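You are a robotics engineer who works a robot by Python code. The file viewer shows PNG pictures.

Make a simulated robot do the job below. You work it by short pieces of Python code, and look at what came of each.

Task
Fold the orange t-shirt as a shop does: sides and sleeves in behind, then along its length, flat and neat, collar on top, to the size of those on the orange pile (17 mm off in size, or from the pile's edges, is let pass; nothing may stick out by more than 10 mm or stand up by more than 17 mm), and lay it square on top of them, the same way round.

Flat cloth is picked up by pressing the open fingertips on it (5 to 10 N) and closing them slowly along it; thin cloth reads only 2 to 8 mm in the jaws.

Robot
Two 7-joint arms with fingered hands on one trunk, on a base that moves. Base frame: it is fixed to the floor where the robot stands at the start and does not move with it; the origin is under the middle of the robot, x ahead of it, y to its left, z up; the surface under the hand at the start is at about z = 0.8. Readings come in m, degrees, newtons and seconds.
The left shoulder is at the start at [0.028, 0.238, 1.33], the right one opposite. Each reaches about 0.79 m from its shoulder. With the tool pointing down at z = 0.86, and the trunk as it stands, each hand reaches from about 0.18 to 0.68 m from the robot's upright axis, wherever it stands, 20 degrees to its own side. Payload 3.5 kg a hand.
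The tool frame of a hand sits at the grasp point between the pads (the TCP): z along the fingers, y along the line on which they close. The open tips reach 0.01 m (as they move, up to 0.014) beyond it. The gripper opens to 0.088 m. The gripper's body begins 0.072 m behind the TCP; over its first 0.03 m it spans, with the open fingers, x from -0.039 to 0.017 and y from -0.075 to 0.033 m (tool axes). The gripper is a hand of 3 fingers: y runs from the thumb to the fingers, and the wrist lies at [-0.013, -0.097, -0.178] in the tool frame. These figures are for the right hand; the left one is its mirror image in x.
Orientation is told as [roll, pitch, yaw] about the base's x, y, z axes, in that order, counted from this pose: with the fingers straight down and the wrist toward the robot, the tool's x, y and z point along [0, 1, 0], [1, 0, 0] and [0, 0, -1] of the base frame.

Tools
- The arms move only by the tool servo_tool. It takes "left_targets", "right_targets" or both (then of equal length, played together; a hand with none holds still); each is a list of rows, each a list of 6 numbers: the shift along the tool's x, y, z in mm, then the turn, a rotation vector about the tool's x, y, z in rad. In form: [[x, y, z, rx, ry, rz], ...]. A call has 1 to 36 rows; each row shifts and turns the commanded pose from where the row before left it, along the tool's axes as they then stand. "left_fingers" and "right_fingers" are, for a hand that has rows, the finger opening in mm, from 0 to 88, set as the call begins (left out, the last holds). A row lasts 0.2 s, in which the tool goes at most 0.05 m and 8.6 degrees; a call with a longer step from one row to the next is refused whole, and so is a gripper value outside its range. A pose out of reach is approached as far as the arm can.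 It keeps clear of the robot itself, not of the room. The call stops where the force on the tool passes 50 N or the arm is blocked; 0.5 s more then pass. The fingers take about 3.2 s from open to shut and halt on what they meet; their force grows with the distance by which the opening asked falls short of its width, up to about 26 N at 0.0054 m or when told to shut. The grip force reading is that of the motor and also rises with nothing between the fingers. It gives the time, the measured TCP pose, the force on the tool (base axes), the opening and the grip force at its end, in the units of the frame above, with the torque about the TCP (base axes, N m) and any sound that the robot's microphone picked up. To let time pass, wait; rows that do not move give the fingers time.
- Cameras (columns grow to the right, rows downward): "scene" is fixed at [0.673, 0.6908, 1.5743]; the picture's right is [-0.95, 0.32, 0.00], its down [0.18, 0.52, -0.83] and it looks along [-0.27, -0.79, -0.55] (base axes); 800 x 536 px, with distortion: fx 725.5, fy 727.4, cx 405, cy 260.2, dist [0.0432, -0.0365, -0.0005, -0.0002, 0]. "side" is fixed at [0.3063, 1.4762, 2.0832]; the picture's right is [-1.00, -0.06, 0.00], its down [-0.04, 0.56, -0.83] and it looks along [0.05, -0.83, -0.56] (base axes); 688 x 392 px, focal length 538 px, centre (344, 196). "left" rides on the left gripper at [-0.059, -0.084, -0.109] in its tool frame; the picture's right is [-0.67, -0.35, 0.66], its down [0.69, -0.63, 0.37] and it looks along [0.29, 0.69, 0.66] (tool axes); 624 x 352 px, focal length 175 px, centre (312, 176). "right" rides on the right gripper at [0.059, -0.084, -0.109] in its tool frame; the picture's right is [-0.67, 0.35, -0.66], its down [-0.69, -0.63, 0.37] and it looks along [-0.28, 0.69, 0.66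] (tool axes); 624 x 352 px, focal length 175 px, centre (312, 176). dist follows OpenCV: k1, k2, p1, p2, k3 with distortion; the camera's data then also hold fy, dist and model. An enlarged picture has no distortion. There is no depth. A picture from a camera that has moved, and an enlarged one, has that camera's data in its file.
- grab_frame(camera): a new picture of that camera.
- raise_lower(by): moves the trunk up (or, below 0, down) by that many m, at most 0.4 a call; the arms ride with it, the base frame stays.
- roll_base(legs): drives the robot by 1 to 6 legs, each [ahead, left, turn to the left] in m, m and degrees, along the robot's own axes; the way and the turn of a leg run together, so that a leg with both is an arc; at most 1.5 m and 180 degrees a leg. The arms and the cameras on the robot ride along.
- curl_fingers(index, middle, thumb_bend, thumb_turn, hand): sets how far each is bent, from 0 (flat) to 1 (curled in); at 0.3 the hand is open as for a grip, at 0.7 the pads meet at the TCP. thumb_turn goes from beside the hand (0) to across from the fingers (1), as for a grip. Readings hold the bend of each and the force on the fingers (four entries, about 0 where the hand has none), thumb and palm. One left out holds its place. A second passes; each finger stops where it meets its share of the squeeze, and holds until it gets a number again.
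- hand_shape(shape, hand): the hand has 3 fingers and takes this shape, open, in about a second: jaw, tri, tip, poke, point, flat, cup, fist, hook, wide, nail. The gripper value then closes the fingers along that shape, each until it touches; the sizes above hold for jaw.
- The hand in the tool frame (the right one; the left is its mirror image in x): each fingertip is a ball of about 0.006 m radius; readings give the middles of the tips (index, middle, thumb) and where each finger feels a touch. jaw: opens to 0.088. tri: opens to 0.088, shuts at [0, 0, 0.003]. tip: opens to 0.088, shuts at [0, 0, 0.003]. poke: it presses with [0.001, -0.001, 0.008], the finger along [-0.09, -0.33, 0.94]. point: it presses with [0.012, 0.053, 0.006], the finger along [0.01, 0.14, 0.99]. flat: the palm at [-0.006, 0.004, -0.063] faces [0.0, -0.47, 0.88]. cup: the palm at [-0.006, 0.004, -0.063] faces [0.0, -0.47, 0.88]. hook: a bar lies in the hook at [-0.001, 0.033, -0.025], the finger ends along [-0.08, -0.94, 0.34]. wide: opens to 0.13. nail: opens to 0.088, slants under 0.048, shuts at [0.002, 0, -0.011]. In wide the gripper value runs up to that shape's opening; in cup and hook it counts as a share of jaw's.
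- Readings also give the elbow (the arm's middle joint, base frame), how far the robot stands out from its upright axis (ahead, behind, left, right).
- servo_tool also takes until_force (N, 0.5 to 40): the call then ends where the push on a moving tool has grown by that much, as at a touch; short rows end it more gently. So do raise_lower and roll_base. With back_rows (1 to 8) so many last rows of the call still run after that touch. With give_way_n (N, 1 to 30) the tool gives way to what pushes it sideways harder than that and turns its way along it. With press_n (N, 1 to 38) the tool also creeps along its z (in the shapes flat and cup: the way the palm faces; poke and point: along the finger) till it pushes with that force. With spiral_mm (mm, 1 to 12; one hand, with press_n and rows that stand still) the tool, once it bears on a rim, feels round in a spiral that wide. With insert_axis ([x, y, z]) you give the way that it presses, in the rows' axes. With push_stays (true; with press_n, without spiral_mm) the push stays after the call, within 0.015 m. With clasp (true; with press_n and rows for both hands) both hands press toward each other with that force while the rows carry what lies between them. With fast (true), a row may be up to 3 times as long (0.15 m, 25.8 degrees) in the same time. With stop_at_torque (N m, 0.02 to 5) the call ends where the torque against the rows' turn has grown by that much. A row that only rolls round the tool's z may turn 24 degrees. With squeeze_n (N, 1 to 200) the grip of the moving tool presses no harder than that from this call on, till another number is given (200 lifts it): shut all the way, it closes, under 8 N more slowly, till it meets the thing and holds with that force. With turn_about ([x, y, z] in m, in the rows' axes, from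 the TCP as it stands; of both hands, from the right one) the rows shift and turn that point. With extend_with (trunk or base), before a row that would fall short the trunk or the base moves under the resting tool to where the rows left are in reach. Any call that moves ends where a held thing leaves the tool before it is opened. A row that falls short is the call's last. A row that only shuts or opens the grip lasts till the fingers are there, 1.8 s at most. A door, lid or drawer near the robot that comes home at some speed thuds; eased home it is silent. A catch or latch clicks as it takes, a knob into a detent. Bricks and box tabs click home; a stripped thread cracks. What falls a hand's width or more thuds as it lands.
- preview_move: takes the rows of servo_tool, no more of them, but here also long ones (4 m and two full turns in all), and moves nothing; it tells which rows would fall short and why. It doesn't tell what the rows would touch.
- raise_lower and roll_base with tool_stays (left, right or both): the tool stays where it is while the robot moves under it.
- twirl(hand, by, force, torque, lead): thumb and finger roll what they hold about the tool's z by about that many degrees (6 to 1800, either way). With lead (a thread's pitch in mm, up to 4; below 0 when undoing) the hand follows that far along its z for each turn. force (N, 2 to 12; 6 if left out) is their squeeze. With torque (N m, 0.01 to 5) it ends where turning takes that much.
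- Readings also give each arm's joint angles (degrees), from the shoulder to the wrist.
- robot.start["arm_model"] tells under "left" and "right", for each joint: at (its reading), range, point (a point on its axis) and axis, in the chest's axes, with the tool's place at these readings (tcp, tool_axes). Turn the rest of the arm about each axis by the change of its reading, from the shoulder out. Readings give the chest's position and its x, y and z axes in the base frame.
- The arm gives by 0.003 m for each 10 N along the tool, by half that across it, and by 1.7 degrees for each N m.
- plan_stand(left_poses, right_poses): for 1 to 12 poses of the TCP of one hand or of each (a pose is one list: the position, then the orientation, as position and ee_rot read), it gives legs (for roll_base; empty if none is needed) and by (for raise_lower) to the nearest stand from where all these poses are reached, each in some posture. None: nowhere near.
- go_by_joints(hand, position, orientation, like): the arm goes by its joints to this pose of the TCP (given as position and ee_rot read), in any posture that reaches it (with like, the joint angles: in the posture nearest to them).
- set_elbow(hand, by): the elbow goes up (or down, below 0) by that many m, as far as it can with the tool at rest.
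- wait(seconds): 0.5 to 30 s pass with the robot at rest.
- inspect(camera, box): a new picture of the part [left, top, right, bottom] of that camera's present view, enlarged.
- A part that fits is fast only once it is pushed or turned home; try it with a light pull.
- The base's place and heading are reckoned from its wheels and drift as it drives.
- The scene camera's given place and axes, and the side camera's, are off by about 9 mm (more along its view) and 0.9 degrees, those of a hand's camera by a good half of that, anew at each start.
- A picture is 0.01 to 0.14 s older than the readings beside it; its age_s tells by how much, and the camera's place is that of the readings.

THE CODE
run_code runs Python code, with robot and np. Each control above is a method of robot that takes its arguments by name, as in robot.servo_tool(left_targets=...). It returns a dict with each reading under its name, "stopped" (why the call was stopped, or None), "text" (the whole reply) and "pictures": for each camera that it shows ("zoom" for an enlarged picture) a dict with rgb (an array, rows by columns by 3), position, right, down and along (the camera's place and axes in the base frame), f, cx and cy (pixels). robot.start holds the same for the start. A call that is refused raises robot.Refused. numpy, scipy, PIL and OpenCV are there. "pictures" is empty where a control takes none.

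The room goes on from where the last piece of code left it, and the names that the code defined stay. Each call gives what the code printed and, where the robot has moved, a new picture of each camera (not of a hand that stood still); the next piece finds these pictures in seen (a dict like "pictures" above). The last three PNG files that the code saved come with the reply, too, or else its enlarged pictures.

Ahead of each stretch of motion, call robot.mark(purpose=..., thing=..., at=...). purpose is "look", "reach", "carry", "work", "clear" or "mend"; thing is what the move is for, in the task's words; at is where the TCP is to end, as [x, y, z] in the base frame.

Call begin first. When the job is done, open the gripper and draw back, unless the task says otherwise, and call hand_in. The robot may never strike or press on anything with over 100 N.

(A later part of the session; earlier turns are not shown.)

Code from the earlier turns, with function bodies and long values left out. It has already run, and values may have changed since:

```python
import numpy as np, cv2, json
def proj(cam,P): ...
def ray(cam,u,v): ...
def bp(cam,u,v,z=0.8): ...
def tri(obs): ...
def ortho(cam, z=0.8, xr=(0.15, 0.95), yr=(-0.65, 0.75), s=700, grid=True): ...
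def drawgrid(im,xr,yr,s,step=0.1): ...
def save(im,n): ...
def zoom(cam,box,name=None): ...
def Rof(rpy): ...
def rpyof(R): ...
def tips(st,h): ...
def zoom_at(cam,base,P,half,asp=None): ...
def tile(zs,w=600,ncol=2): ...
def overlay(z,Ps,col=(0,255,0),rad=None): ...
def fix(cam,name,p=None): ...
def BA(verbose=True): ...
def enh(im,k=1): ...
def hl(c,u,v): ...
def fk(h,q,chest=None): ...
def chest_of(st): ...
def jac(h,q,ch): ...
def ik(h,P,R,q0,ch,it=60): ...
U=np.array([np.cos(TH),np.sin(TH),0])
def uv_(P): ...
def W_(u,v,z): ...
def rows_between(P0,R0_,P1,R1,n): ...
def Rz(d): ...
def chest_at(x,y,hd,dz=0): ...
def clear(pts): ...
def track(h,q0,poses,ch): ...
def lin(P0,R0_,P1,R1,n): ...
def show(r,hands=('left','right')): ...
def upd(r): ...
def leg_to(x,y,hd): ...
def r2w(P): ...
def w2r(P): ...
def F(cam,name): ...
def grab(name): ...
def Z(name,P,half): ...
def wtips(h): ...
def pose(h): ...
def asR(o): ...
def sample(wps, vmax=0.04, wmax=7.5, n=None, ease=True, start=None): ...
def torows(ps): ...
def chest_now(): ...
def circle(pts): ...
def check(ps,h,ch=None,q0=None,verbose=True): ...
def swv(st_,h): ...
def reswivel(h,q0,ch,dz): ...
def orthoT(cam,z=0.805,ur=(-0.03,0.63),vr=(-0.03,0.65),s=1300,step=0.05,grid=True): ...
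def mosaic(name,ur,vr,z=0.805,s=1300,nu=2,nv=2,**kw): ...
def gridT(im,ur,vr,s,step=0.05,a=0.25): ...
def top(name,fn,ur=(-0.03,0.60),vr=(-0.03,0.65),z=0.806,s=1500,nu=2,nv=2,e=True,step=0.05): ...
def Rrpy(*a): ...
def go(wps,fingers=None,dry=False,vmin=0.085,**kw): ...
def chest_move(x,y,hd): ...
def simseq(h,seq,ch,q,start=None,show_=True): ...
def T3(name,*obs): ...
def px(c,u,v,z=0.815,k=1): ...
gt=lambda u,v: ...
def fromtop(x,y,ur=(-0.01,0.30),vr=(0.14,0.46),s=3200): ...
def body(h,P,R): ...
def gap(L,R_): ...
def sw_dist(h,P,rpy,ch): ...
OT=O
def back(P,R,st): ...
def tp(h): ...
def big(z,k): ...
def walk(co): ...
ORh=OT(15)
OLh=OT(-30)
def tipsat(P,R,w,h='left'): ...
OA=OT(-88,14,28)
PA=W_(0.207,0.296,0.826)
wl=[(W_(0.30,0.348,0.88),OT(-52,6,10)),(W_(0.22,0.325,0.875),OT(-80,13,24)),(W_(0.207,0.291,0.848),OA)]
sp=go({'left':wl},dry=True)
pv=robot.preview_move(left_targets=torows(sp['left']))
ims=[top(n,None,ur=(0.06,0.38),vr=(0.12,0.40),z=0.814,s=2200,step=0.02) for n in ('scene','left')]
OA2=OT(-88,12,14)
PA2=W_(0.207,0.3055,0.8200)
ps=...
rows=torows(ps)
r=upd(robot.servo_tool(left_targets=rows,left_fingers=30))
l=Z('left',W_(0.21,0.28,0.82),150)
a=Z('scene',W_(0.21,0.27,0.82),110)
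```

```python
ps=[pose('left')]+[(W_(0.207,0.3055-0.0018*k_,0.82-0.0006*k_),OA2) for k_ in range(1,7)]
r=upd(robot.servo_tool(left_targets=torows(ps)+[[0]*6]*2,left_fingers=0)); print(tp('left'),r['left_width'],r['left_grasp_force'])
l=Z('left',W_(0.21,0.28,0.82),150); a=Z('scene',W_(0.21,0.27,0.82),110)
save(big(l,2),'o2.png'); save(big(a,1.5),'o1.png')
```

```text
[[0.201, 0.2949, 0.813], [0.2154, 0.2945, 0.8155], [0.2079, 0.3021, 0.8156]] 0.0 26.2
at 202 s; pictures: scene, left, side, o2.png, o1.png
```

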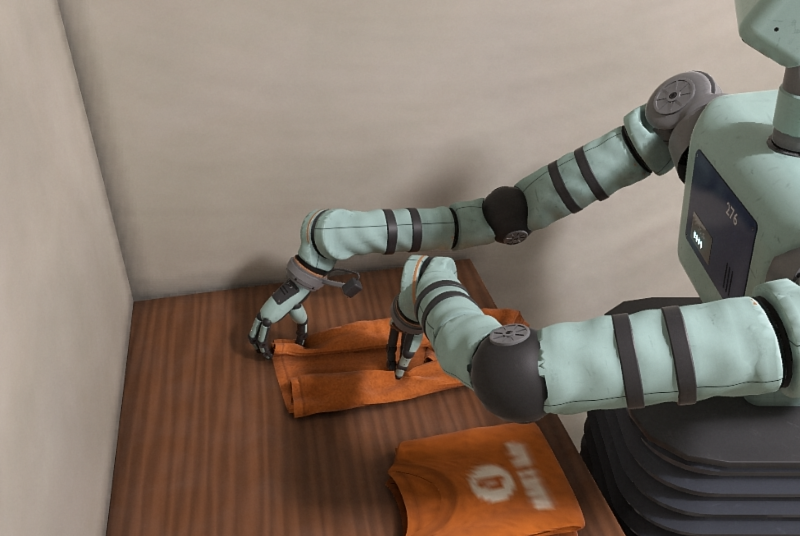

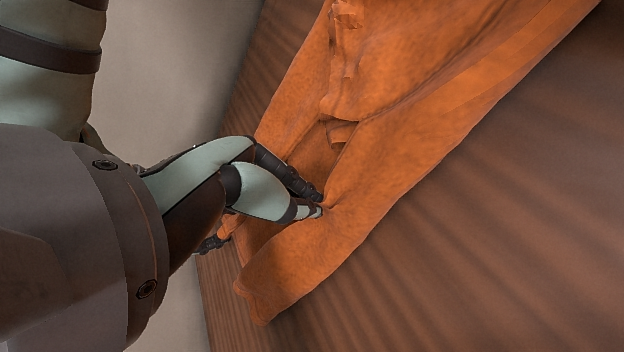

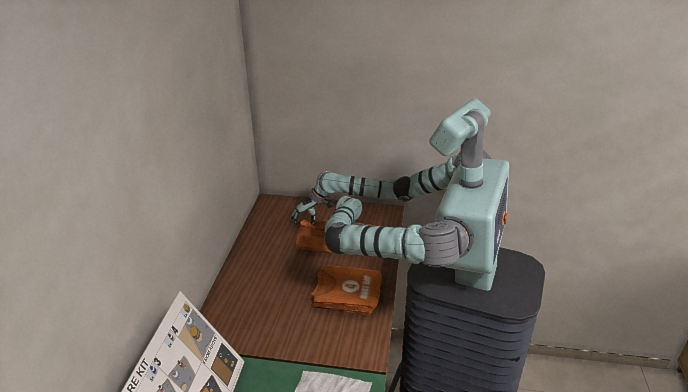

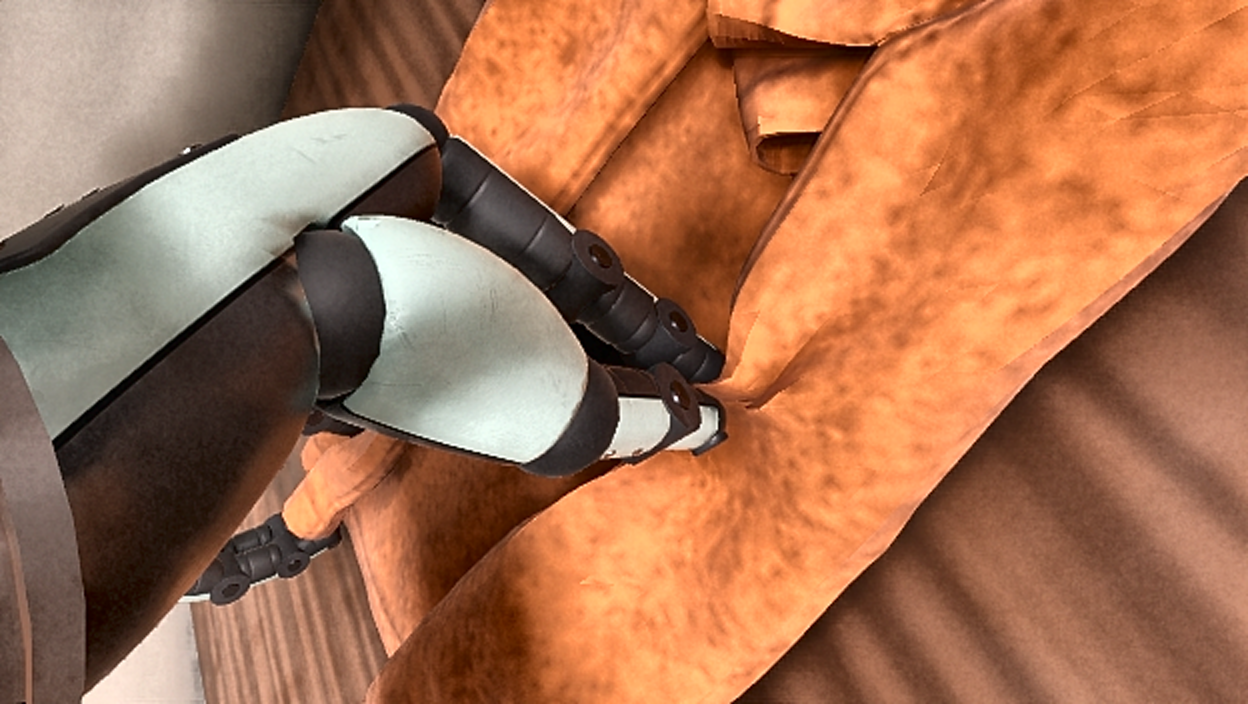

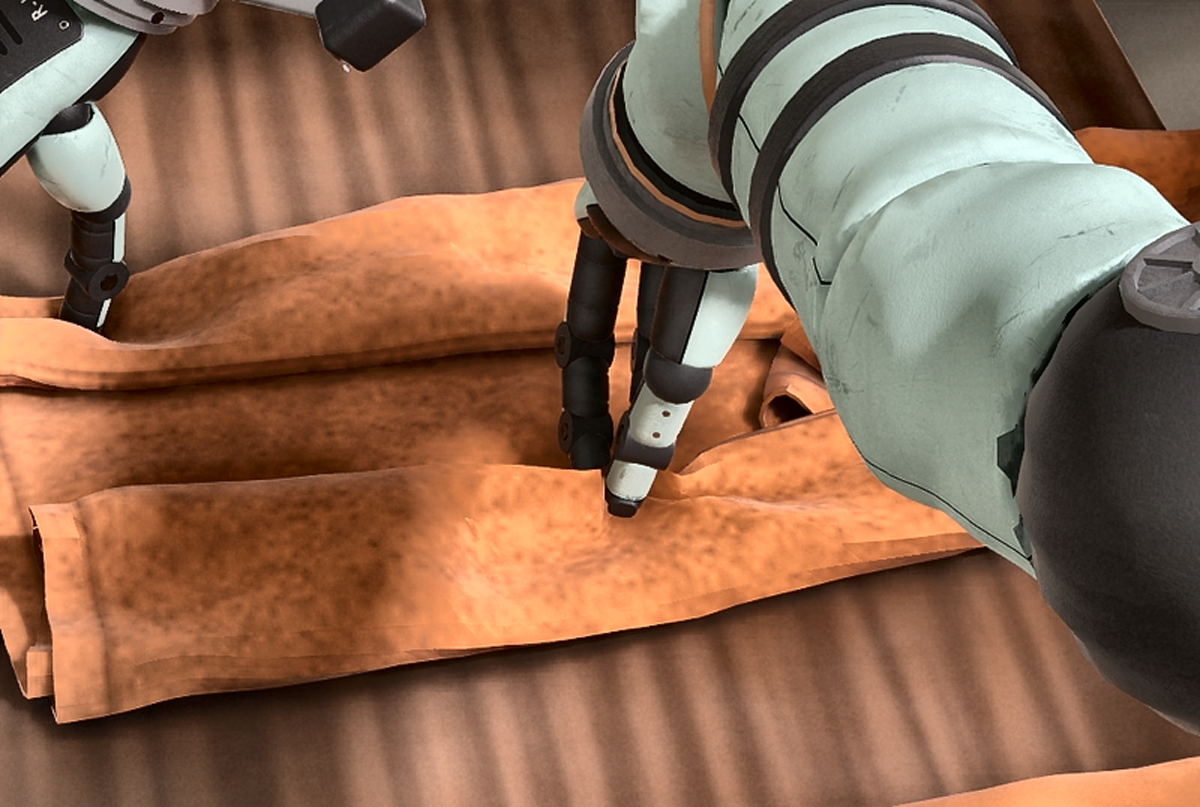

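```python
robot.mark(purpose='work',thing='orange t-shirt (draw the left flap in at mid-length)',at=list(W_(0.206,0.264,0.819)))
wl=[(W_(0.207,0.288,0.827),OA2),(W_(0.206,0.270,0.827),OT(-88,12,8)),(W_(0.206,0.264,0.8195),OT(-88,12,4))]
sp=sample({'left':wl},vmax=0.01); print(min(gap(p_,pose('right'))[0] for p_ in sp['left']))
assert robot.preview_move(left_targets=torows(sp['left']))['text'].startswith('every row')
r=go({'left':wl},vmax=0.01,quiet=True); print(tp('left'))
l=Z('left',W_(0.21,0.27,0.82),150); a=Z('scene',W_(0.21,0.27,0.82),110)
save(big(l,2),'o2.png'); save(big(a,1.5),'o1.png')
ims=[top(n,None,ur=(0.06,0.40),vr=(0.12,0.40),z=0.812,s=2200,step=0.02) for n in ('scene','left')]
save(np.hstack(ims),'o3.png')
```

```text
0.041
[[0.2011, 0.264, 0.8164], [0.2165, 0.2634, 0.8181], [0.2104, 0.2697, 0.8178]]
at 206 s; pictures: scene, left, side, o2.png, o1.png, o3.png
```

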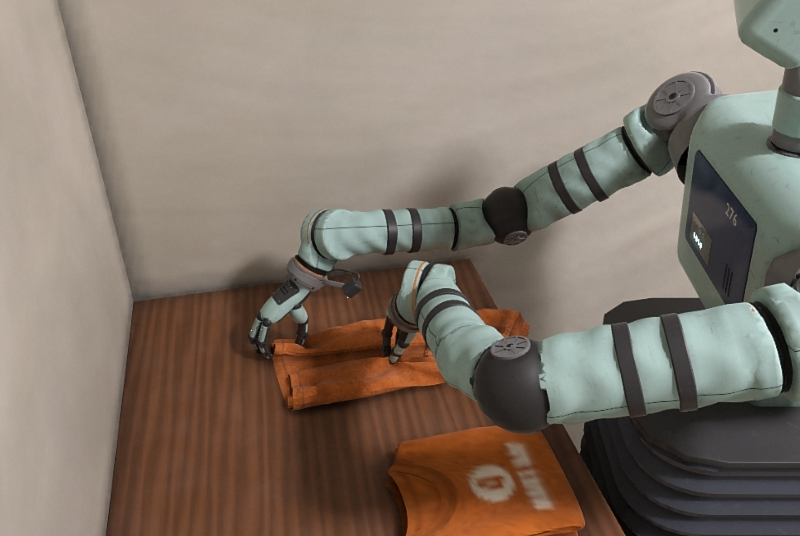

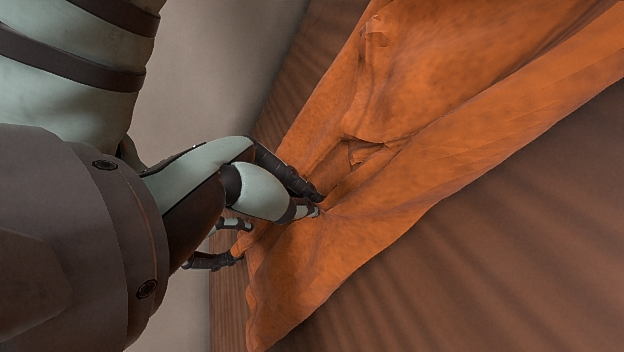

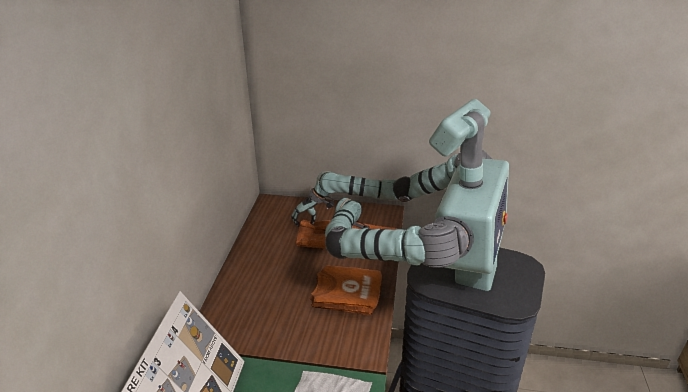

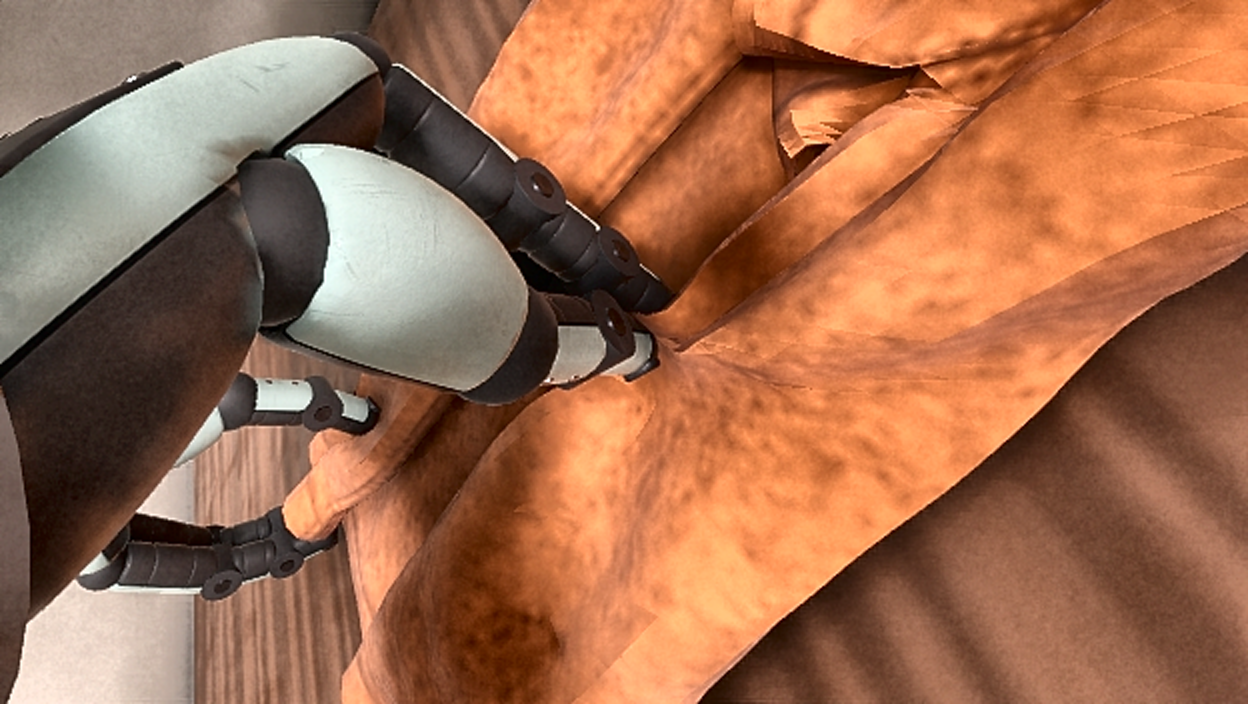

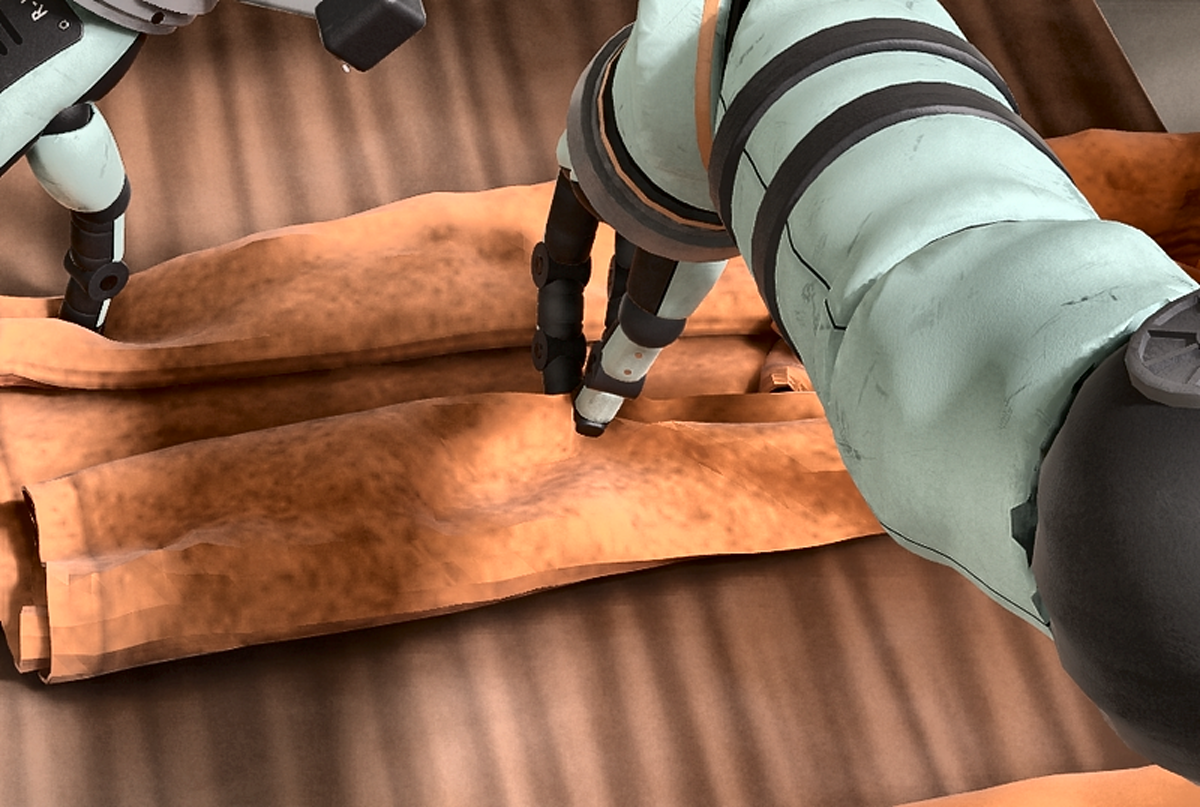

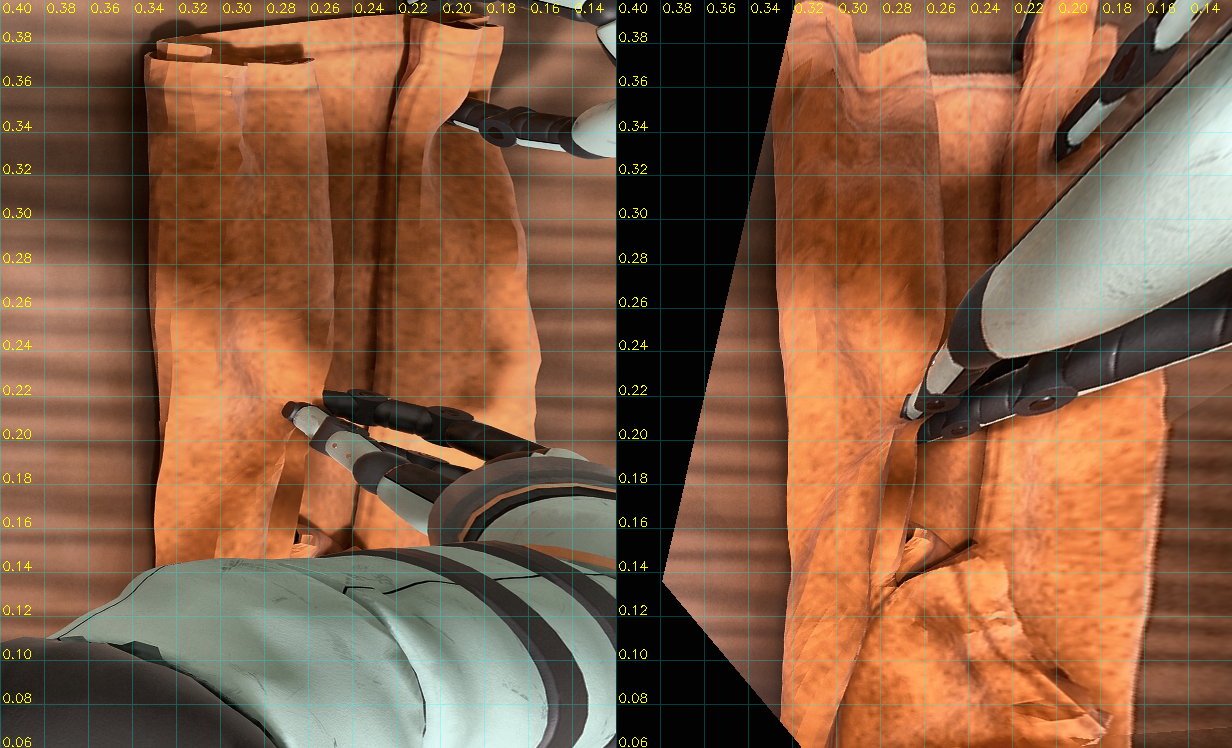

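```python
OA3=OT(-88,12,4)
robot.mark(purpose='clear',thing='orange t-shirt (left flap)',at=list(W_(0.355,0.312,0.868)))
seq=[(W_(0.206,0.264,0.8195),OA3),(W_(0.206,0.262,0.820),OA3),(W_(0.206,0.260,0.822),OA3),(W_(0.206,0.258,0.826),OA3),(W_(0.206,0.257,0.833),OA3),(W_(0.205,0.258,0.843),OA3)]
rest=sample({'left':[(W_(0.205,0.28,0.862),OA3),(W_(0.25,0.345,0.872),OT(-62,7,2)),(W_(0.33,0.33,0.872),OT(-38,2,0)),(W_(0.355,0.312,0.868),OLh)]},start={'left':seq[-1]},ease=True)['left'][1:]
ps=[pose('left')]+seq+rest; rows=torows(ps)
gs=[gap(p_,pose('right'))[0] for p_ in ps]; print(len(rows),gs); check(ps,'left')
pv=robot.preview_move(left_targets=rows); print(pv['text'][:100]); assert pv['text'].startswith('every row') and min(gs)>0.022
r=upd(robot.servo_tool(left_targets=rows,left_fingers=39)); show(r,['left'])
a=Z('scene',W_(0.28,0.27,0.82),120); save(big(a,1.5),'o1.png')
b=Z('right',W_(0.34,0.28,0.82),170); l=Z('left',W_(0.31,0.28,0.82),190)
save(np.vstack([big(b,1.8),big(l,1.8)]),'o2.png')
ims=[top(n,None,ur=(0.1,0.42),vr=(0.12,0.40),z=0.812,s=2200,step=0.02) for n in ('scene','left','right')]
save(np.hstack(ims),'o3.png')
```

```text
17 [0.042, 0.043, 0.043, 0.042, 0.04, 0.037, 0.035, 0.036, 0.035, 0.037, 0.046, 0.052, 0.05, 0.051, 0.06, 0.069, 0.058, 0.045]
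left rows 17 maxerr 0.0001 end q [ 81.  18. -74.  61.  65. -65.  72.] elbow [0.41  0.25  1.099] min elbow v 0.618 worst-case v 0.312 swivel end -84
every row is in reach
left fingertips at the last pose, as now bent (base frame): [[0.565, -0.088, 0
t 211.0 stopped None base [-0.0036, 0.1484, -18.3] chest [0.0082, 0.148, 1.1707]
left [0.5697, -0.0841, 0.8675] [0.0, -0.1, -35.1] F [-0.9, -0.1, 1.5] w 0.0374 g 0.0 ff [0.1, 0.0, 0.1, 0.0, 0.0, 0.0] q [80.1, 18.0, -73.7, 62.6, 64.7, -65.9, 72.5] el [0.409, 0.254, 1.098] el_v 0.635
   left joints allow a turn about the tool's z of : [60.0, -50.0]
   stops so far : 1
at 211 s; pictures: scene, left, side, o1.png, o2.png, o3.png
```

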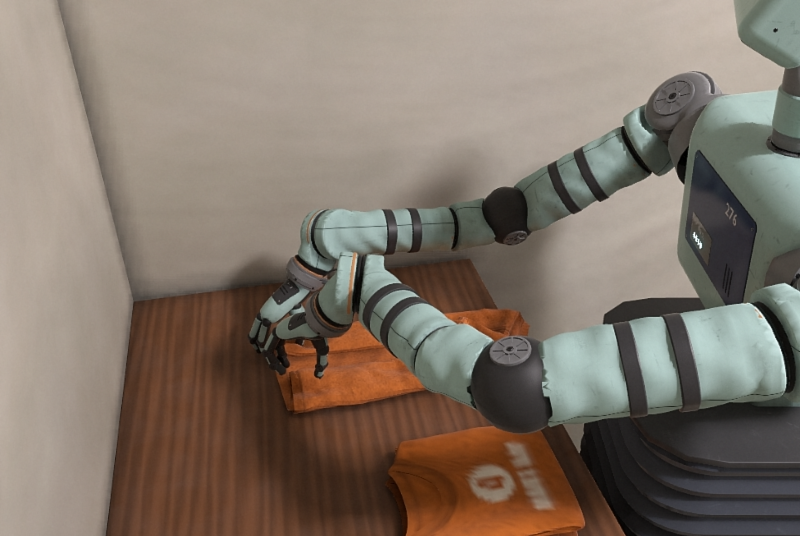

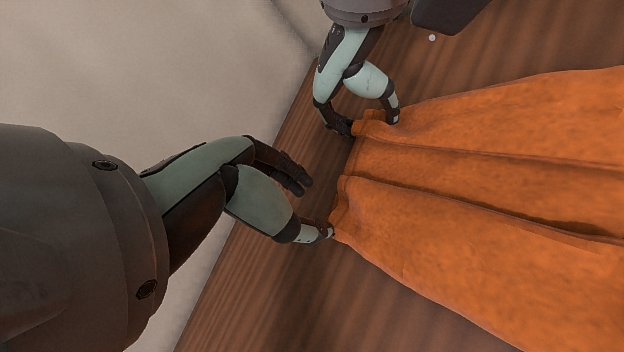

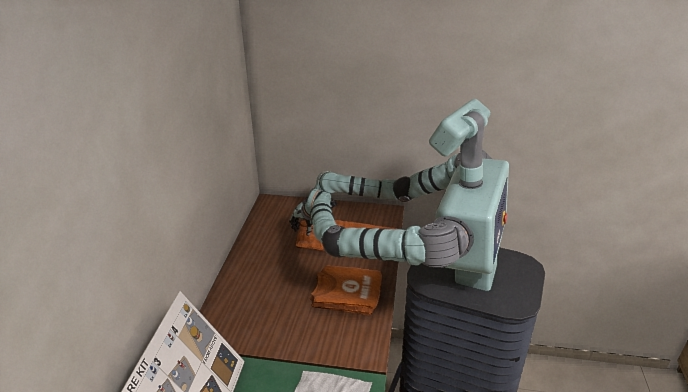

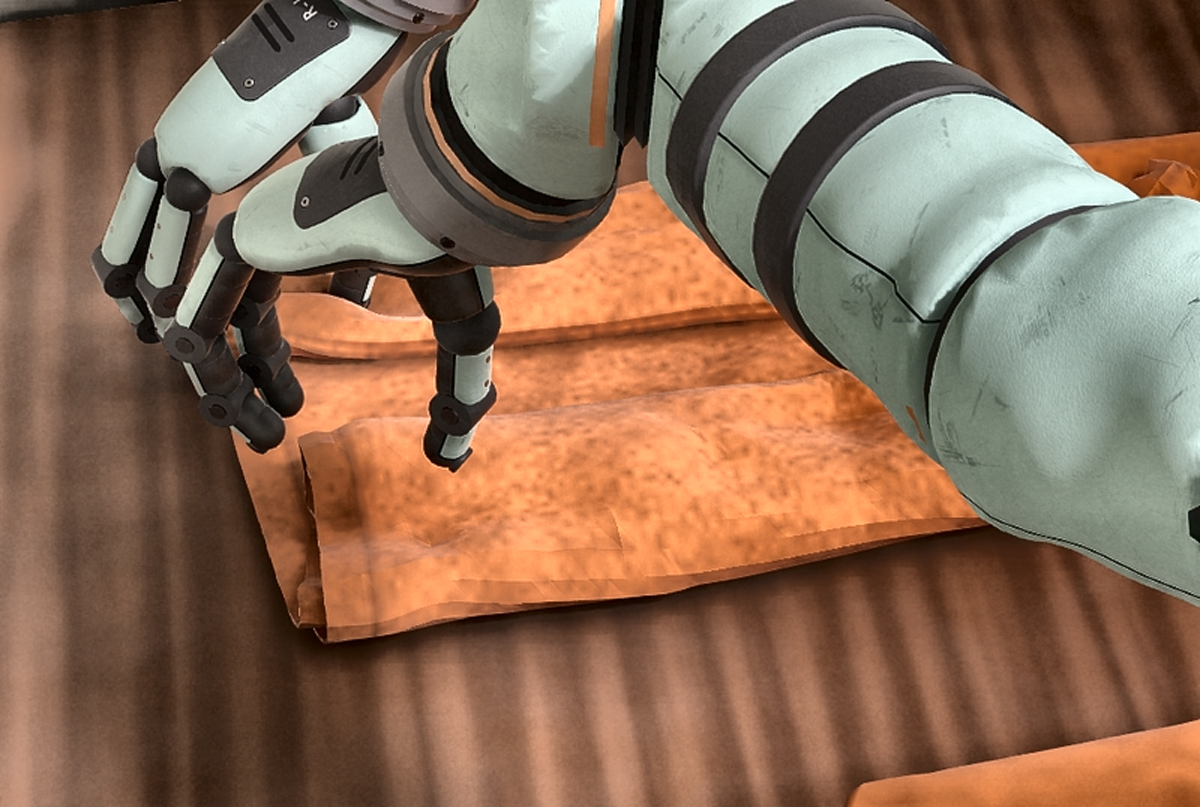

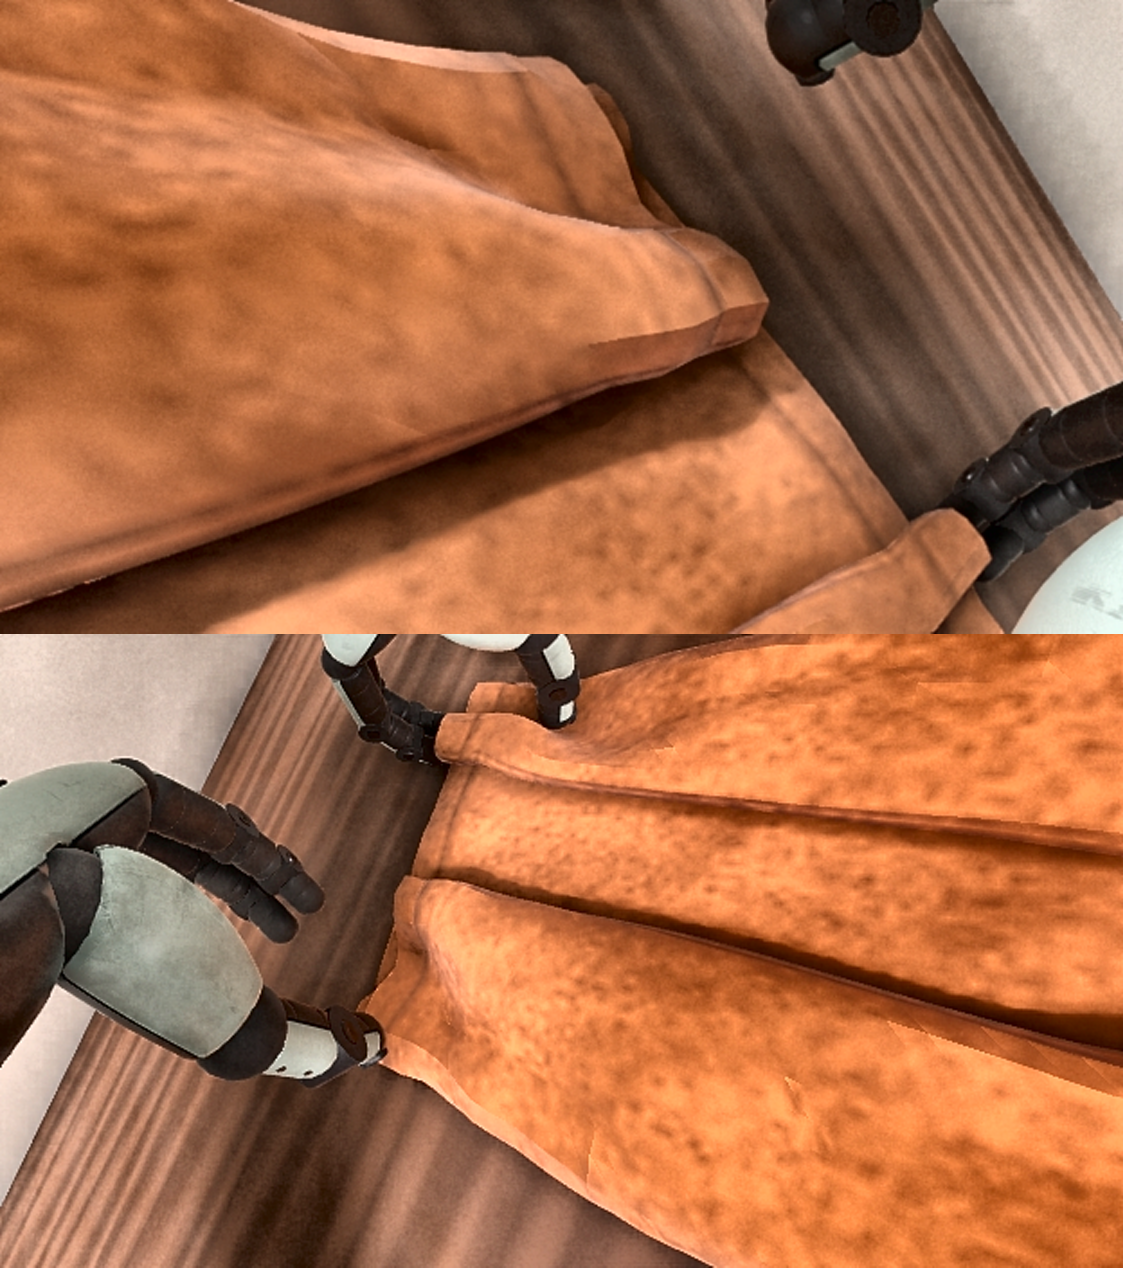

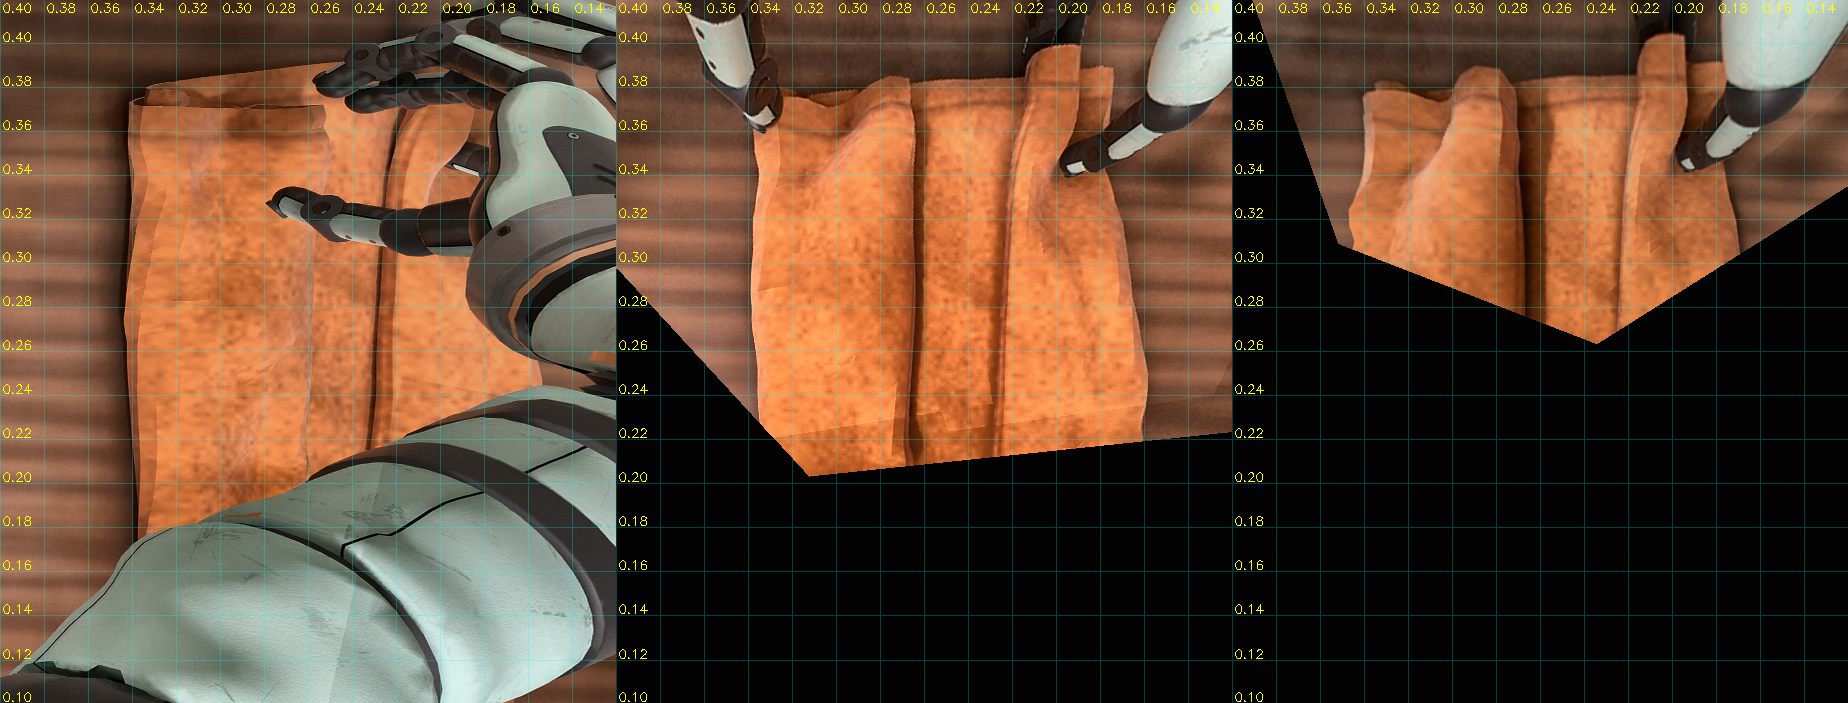

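```python
Lh=W_(0.367,0.314,0.8095); Rh=W_(0.374,0.197,0.8095)
print(gap((Lh,OLh),(Rh,ORh)),tipsat(Lh,OLh,45))
robot.mark(purpose='reach',thing='orange t-shirt (hem corners)',at=list(Lh))
Rp=pose('right')[0]
wp={'left':[(W_(0.368,0.314,0.845),OLh),(W_(0.367,0.314,0.818),OLh),(Lh,OLh)],'right':[(Rp,ORh),(Rp,ORh),(Rh,ORh)]}
sp=sample(wp,vmax=0.012); assert robot.preview_move(left_targets=torows(sp['left']),right_targets=torows(sp['right']))['text'].startswith('every row')
r=go(wp,vmax=0.012,fingers={'left':45},hold=2); print(tp('left'),tp('right'))
a=Z('scene',W_(0.36,0.26,0.82),80); save(big(a,1.5),'o1.png')
b=Z('right',W_(0.37,0.25,0.81),170); l=Z('left',W_(0.37,0.27,0.81),170)
save(np.vstack([big(b,1.8),big(l,1.8)]),'o2.png')
```

```text
(0.024, (14, 14)) [[0.3892, 0.2954, 0.806], [0.3962, 0.3075, 0.8055], [0.3423, 0.3282, 0.807]]
t 213.2 stopped None base [-0.0036, 0.1484, -18.3] chest [0.0069, 0.1484, 1.1707]
left [0.5822, -0.0821, 0.8105] [0.0, 0.2, -34.6] F [-0.8, 1.0, 4.5] w 0.0439 g 0.2 ff [0.0, 0.1, 0.1, 0.0, 0.0, 0.0] q [76.2, 12.0, -74.7, 49.3, 60.6, -56.0, 65.1] el [0.391, 0.235, 1.07] el_v 0.614
right [0.5798, -0.2002, 0.8118] [0.0, 0.1, 9.7] F [-1.0, -1.7, 6.2] w 0.0393 g 0.1 ff [0.1, 0.0, 0.1, 0.0, 0.0, 0.0] q [53.3, 16.2, -13.4, 53.8, 53.7, -70.0, 5.0] el [0.198, -0.202, 0.991] el_v 0.162
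   left_mean force : [-0.57, 1.03, 4.46]
   right_mean force : [-0.93, -1.69, 5.91]
   left joints allow a turn about the tool's z of : [30.0, -40.0]
   right joints allow a turn about the tool's z of : [80.0, -30.0]
   stops so far : 1
[[0.3891, 0.297, 0.8067], [0.3961, 0.3096, 0.8065], [0.342, 0.3286, 0.8066]] [[0.3968, 0.2087, 0.8084], [0.4006, 0.1942, 0.8082], [0.3481, 0.1895, 0.8098]]
at 213 s; pictures: scene, left, side, o1.png, o2.png
```

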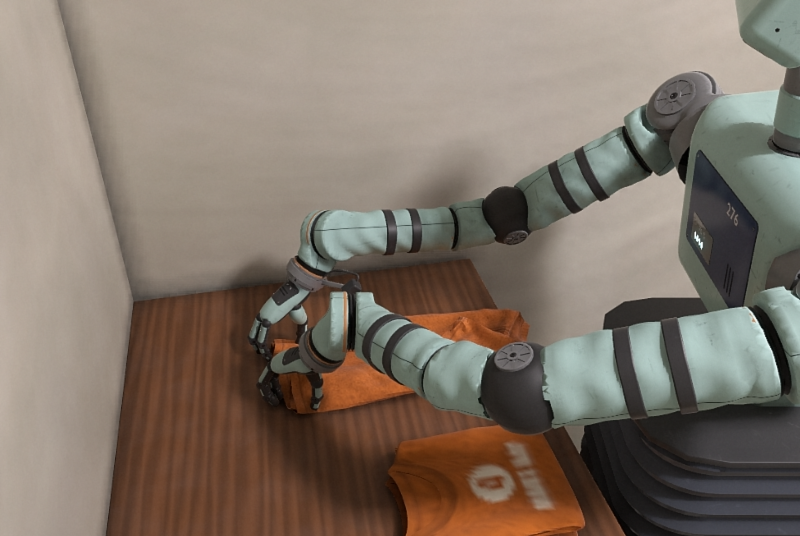

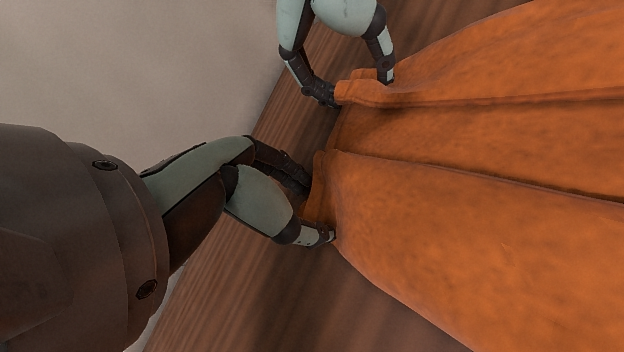

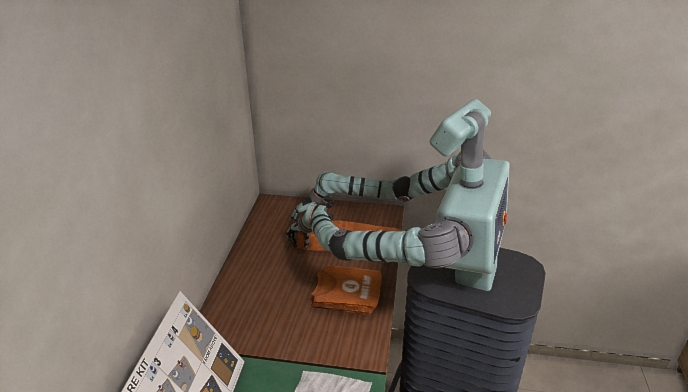

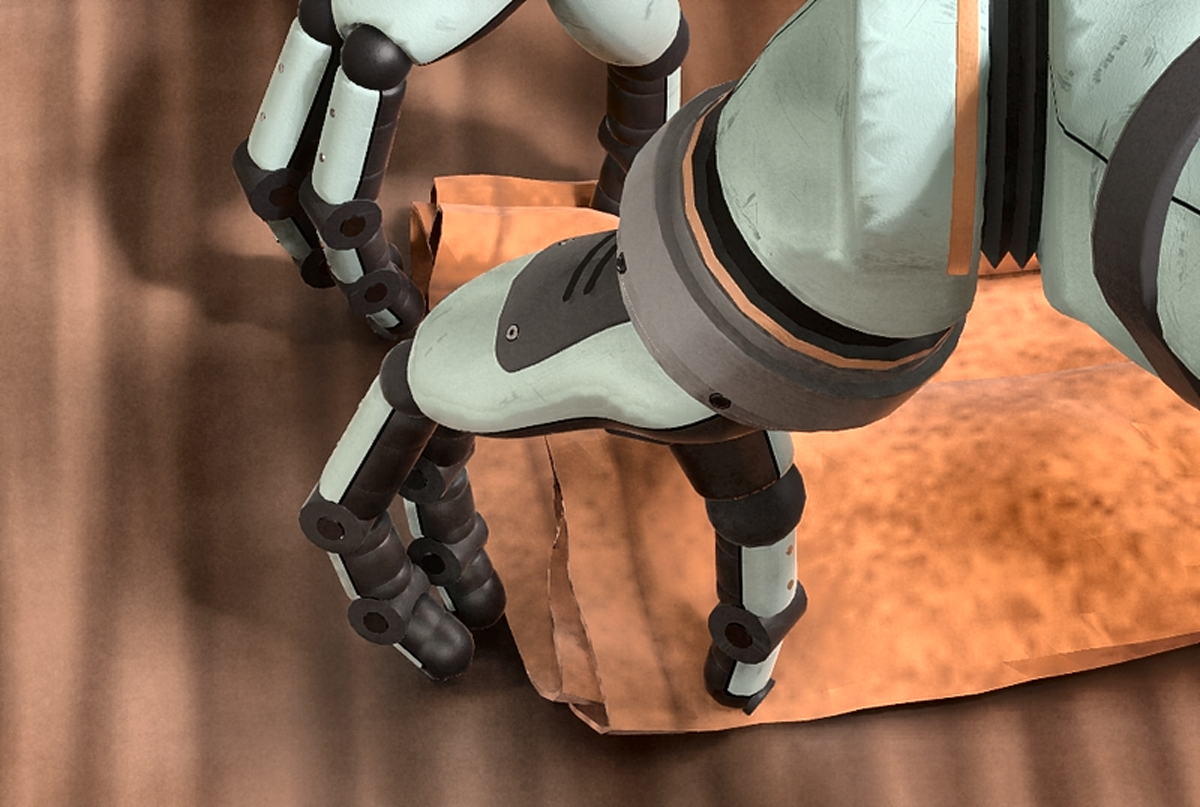

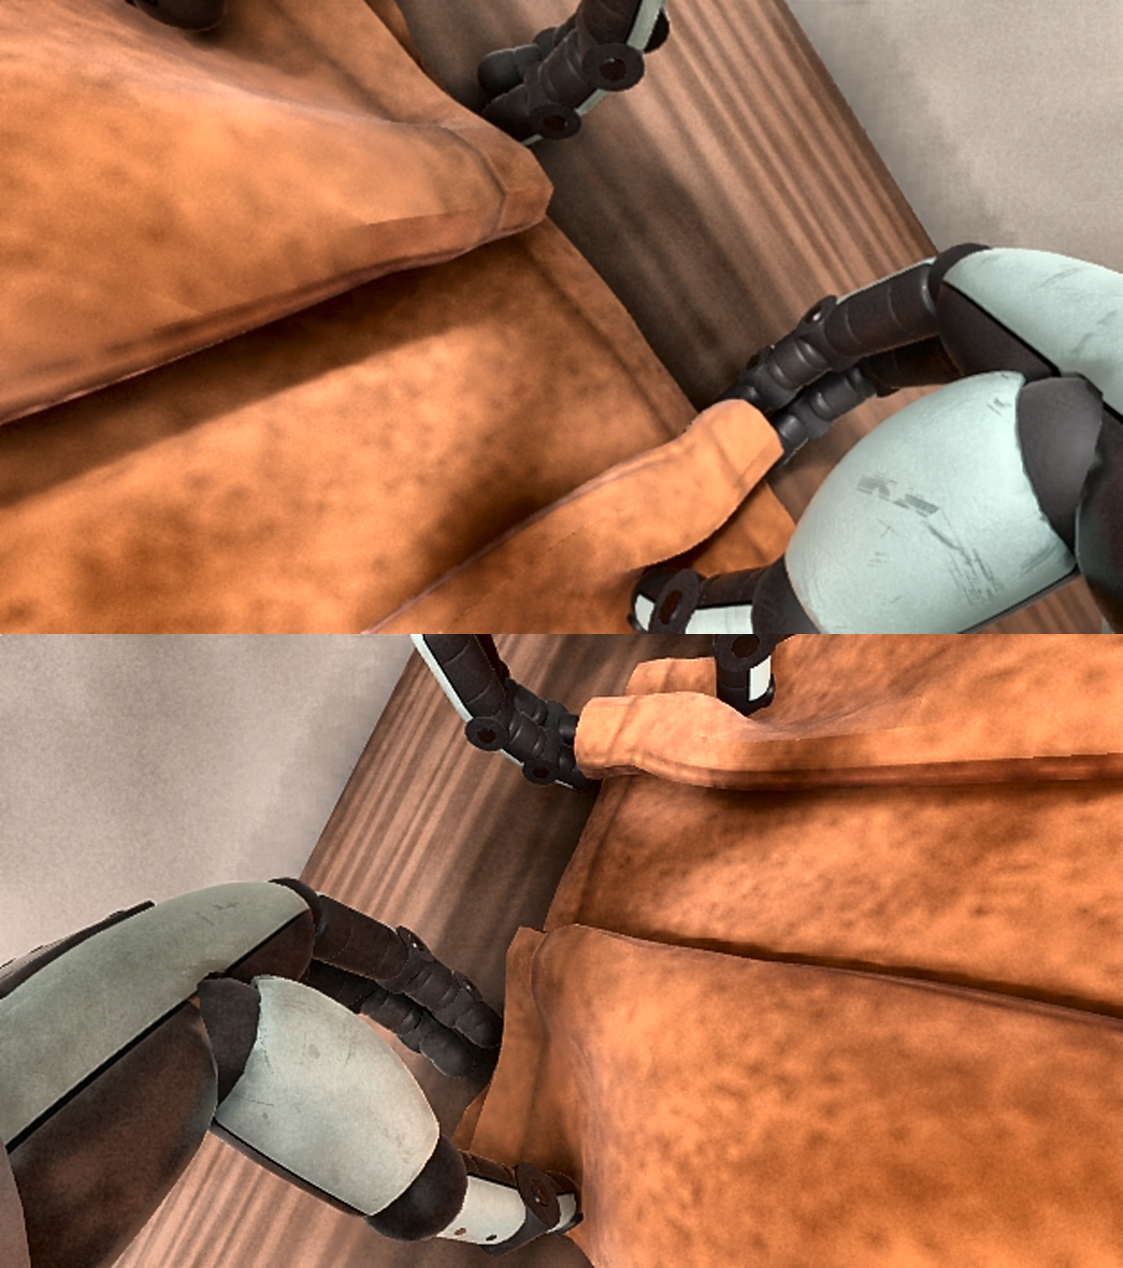

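```python
robot.mark(purpose='work',thing='orange t-shirt (pinch the hem and fold it over to the collar)',at=list(W_(0.358,0.197,0.81)))
dl=(OLh.T@(-U*0.0023)*1000).tolist()+[0,0,0]; dr=(ORh.T@(-U*0.0023)*1000).tolist()+[0,0,0]
r=upd(robot.servo_tool(left_targets=[dl]*7+[[0]*6]*3,right_targets=[dr]*7+[[0]*6]*3,left_fingers=0,right_fingers=0)); show(r); print(tp('left'),tp('right'))
a=Z('scene',W_(0.35,0.26,0.82),80); save(big(a,1.5),'o1.png')
b=Z('right',W_(0.355,0.24,0.81),170); l=Z('left',W_(0.355,0.28,0.81),170)
save(np.vstack([big(b,1.8),big(l,1.8)]),'o2.png')
```

```text
t 215.7 stopped None base [-0.0036, 0.1484, -18.3] chest [0.0066, 0.1488, 1.1707]
left [0.5659, -0.0803, 0.811] [0.0, 0.1, -34.6] F [1.9, -1.0, 5.5] w 0.0 g 26.1 ff [0.0, 0.0, 0.1, 0.0, 0.0, 0.1] q [75.2, 14.0, -75.0, 55.8, 58.3, -59.3, 70.7] el [0.395, 0.246, 1.067] el_v 0.625
right [0.5637, -0.1977, 0.8123] [0.1, -0.1, 9.7] F [-0.4, -0.4, 6.4] w 0.0 g 25.9 ff [0.0, 0.0, 0.0, 0.0, 0.1, 0.0] q [49.3, 17.0, -13.3, 61.1, 53.7, -73.1, 8.1] el [0.182, -0.207, 0.975] el_v 0.156
   left_mean force : [2.01, -0.05, 6.97]
   right_mean force : [0.36, -1.3, 6.91]
   left joints allow a turn about the tool's z of : [50.0, -50.0]
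   right joints allow a turn about the tool's z of : [90.0, -40.0]
   stops so far : 1
[[0.3483, 0.3103, 0.8077], [0.3553, 0.3238, 0.8068], [0.3406, 0.3223, 0.8081]] [[0.3603, 0.2031, 0.8077], [0.364, 0.1894, 0.8075], [0.3472, 0.1937, 0.8087]]
at 217 s; pictures: scene, right, left, side, o1.png, o2.png
```

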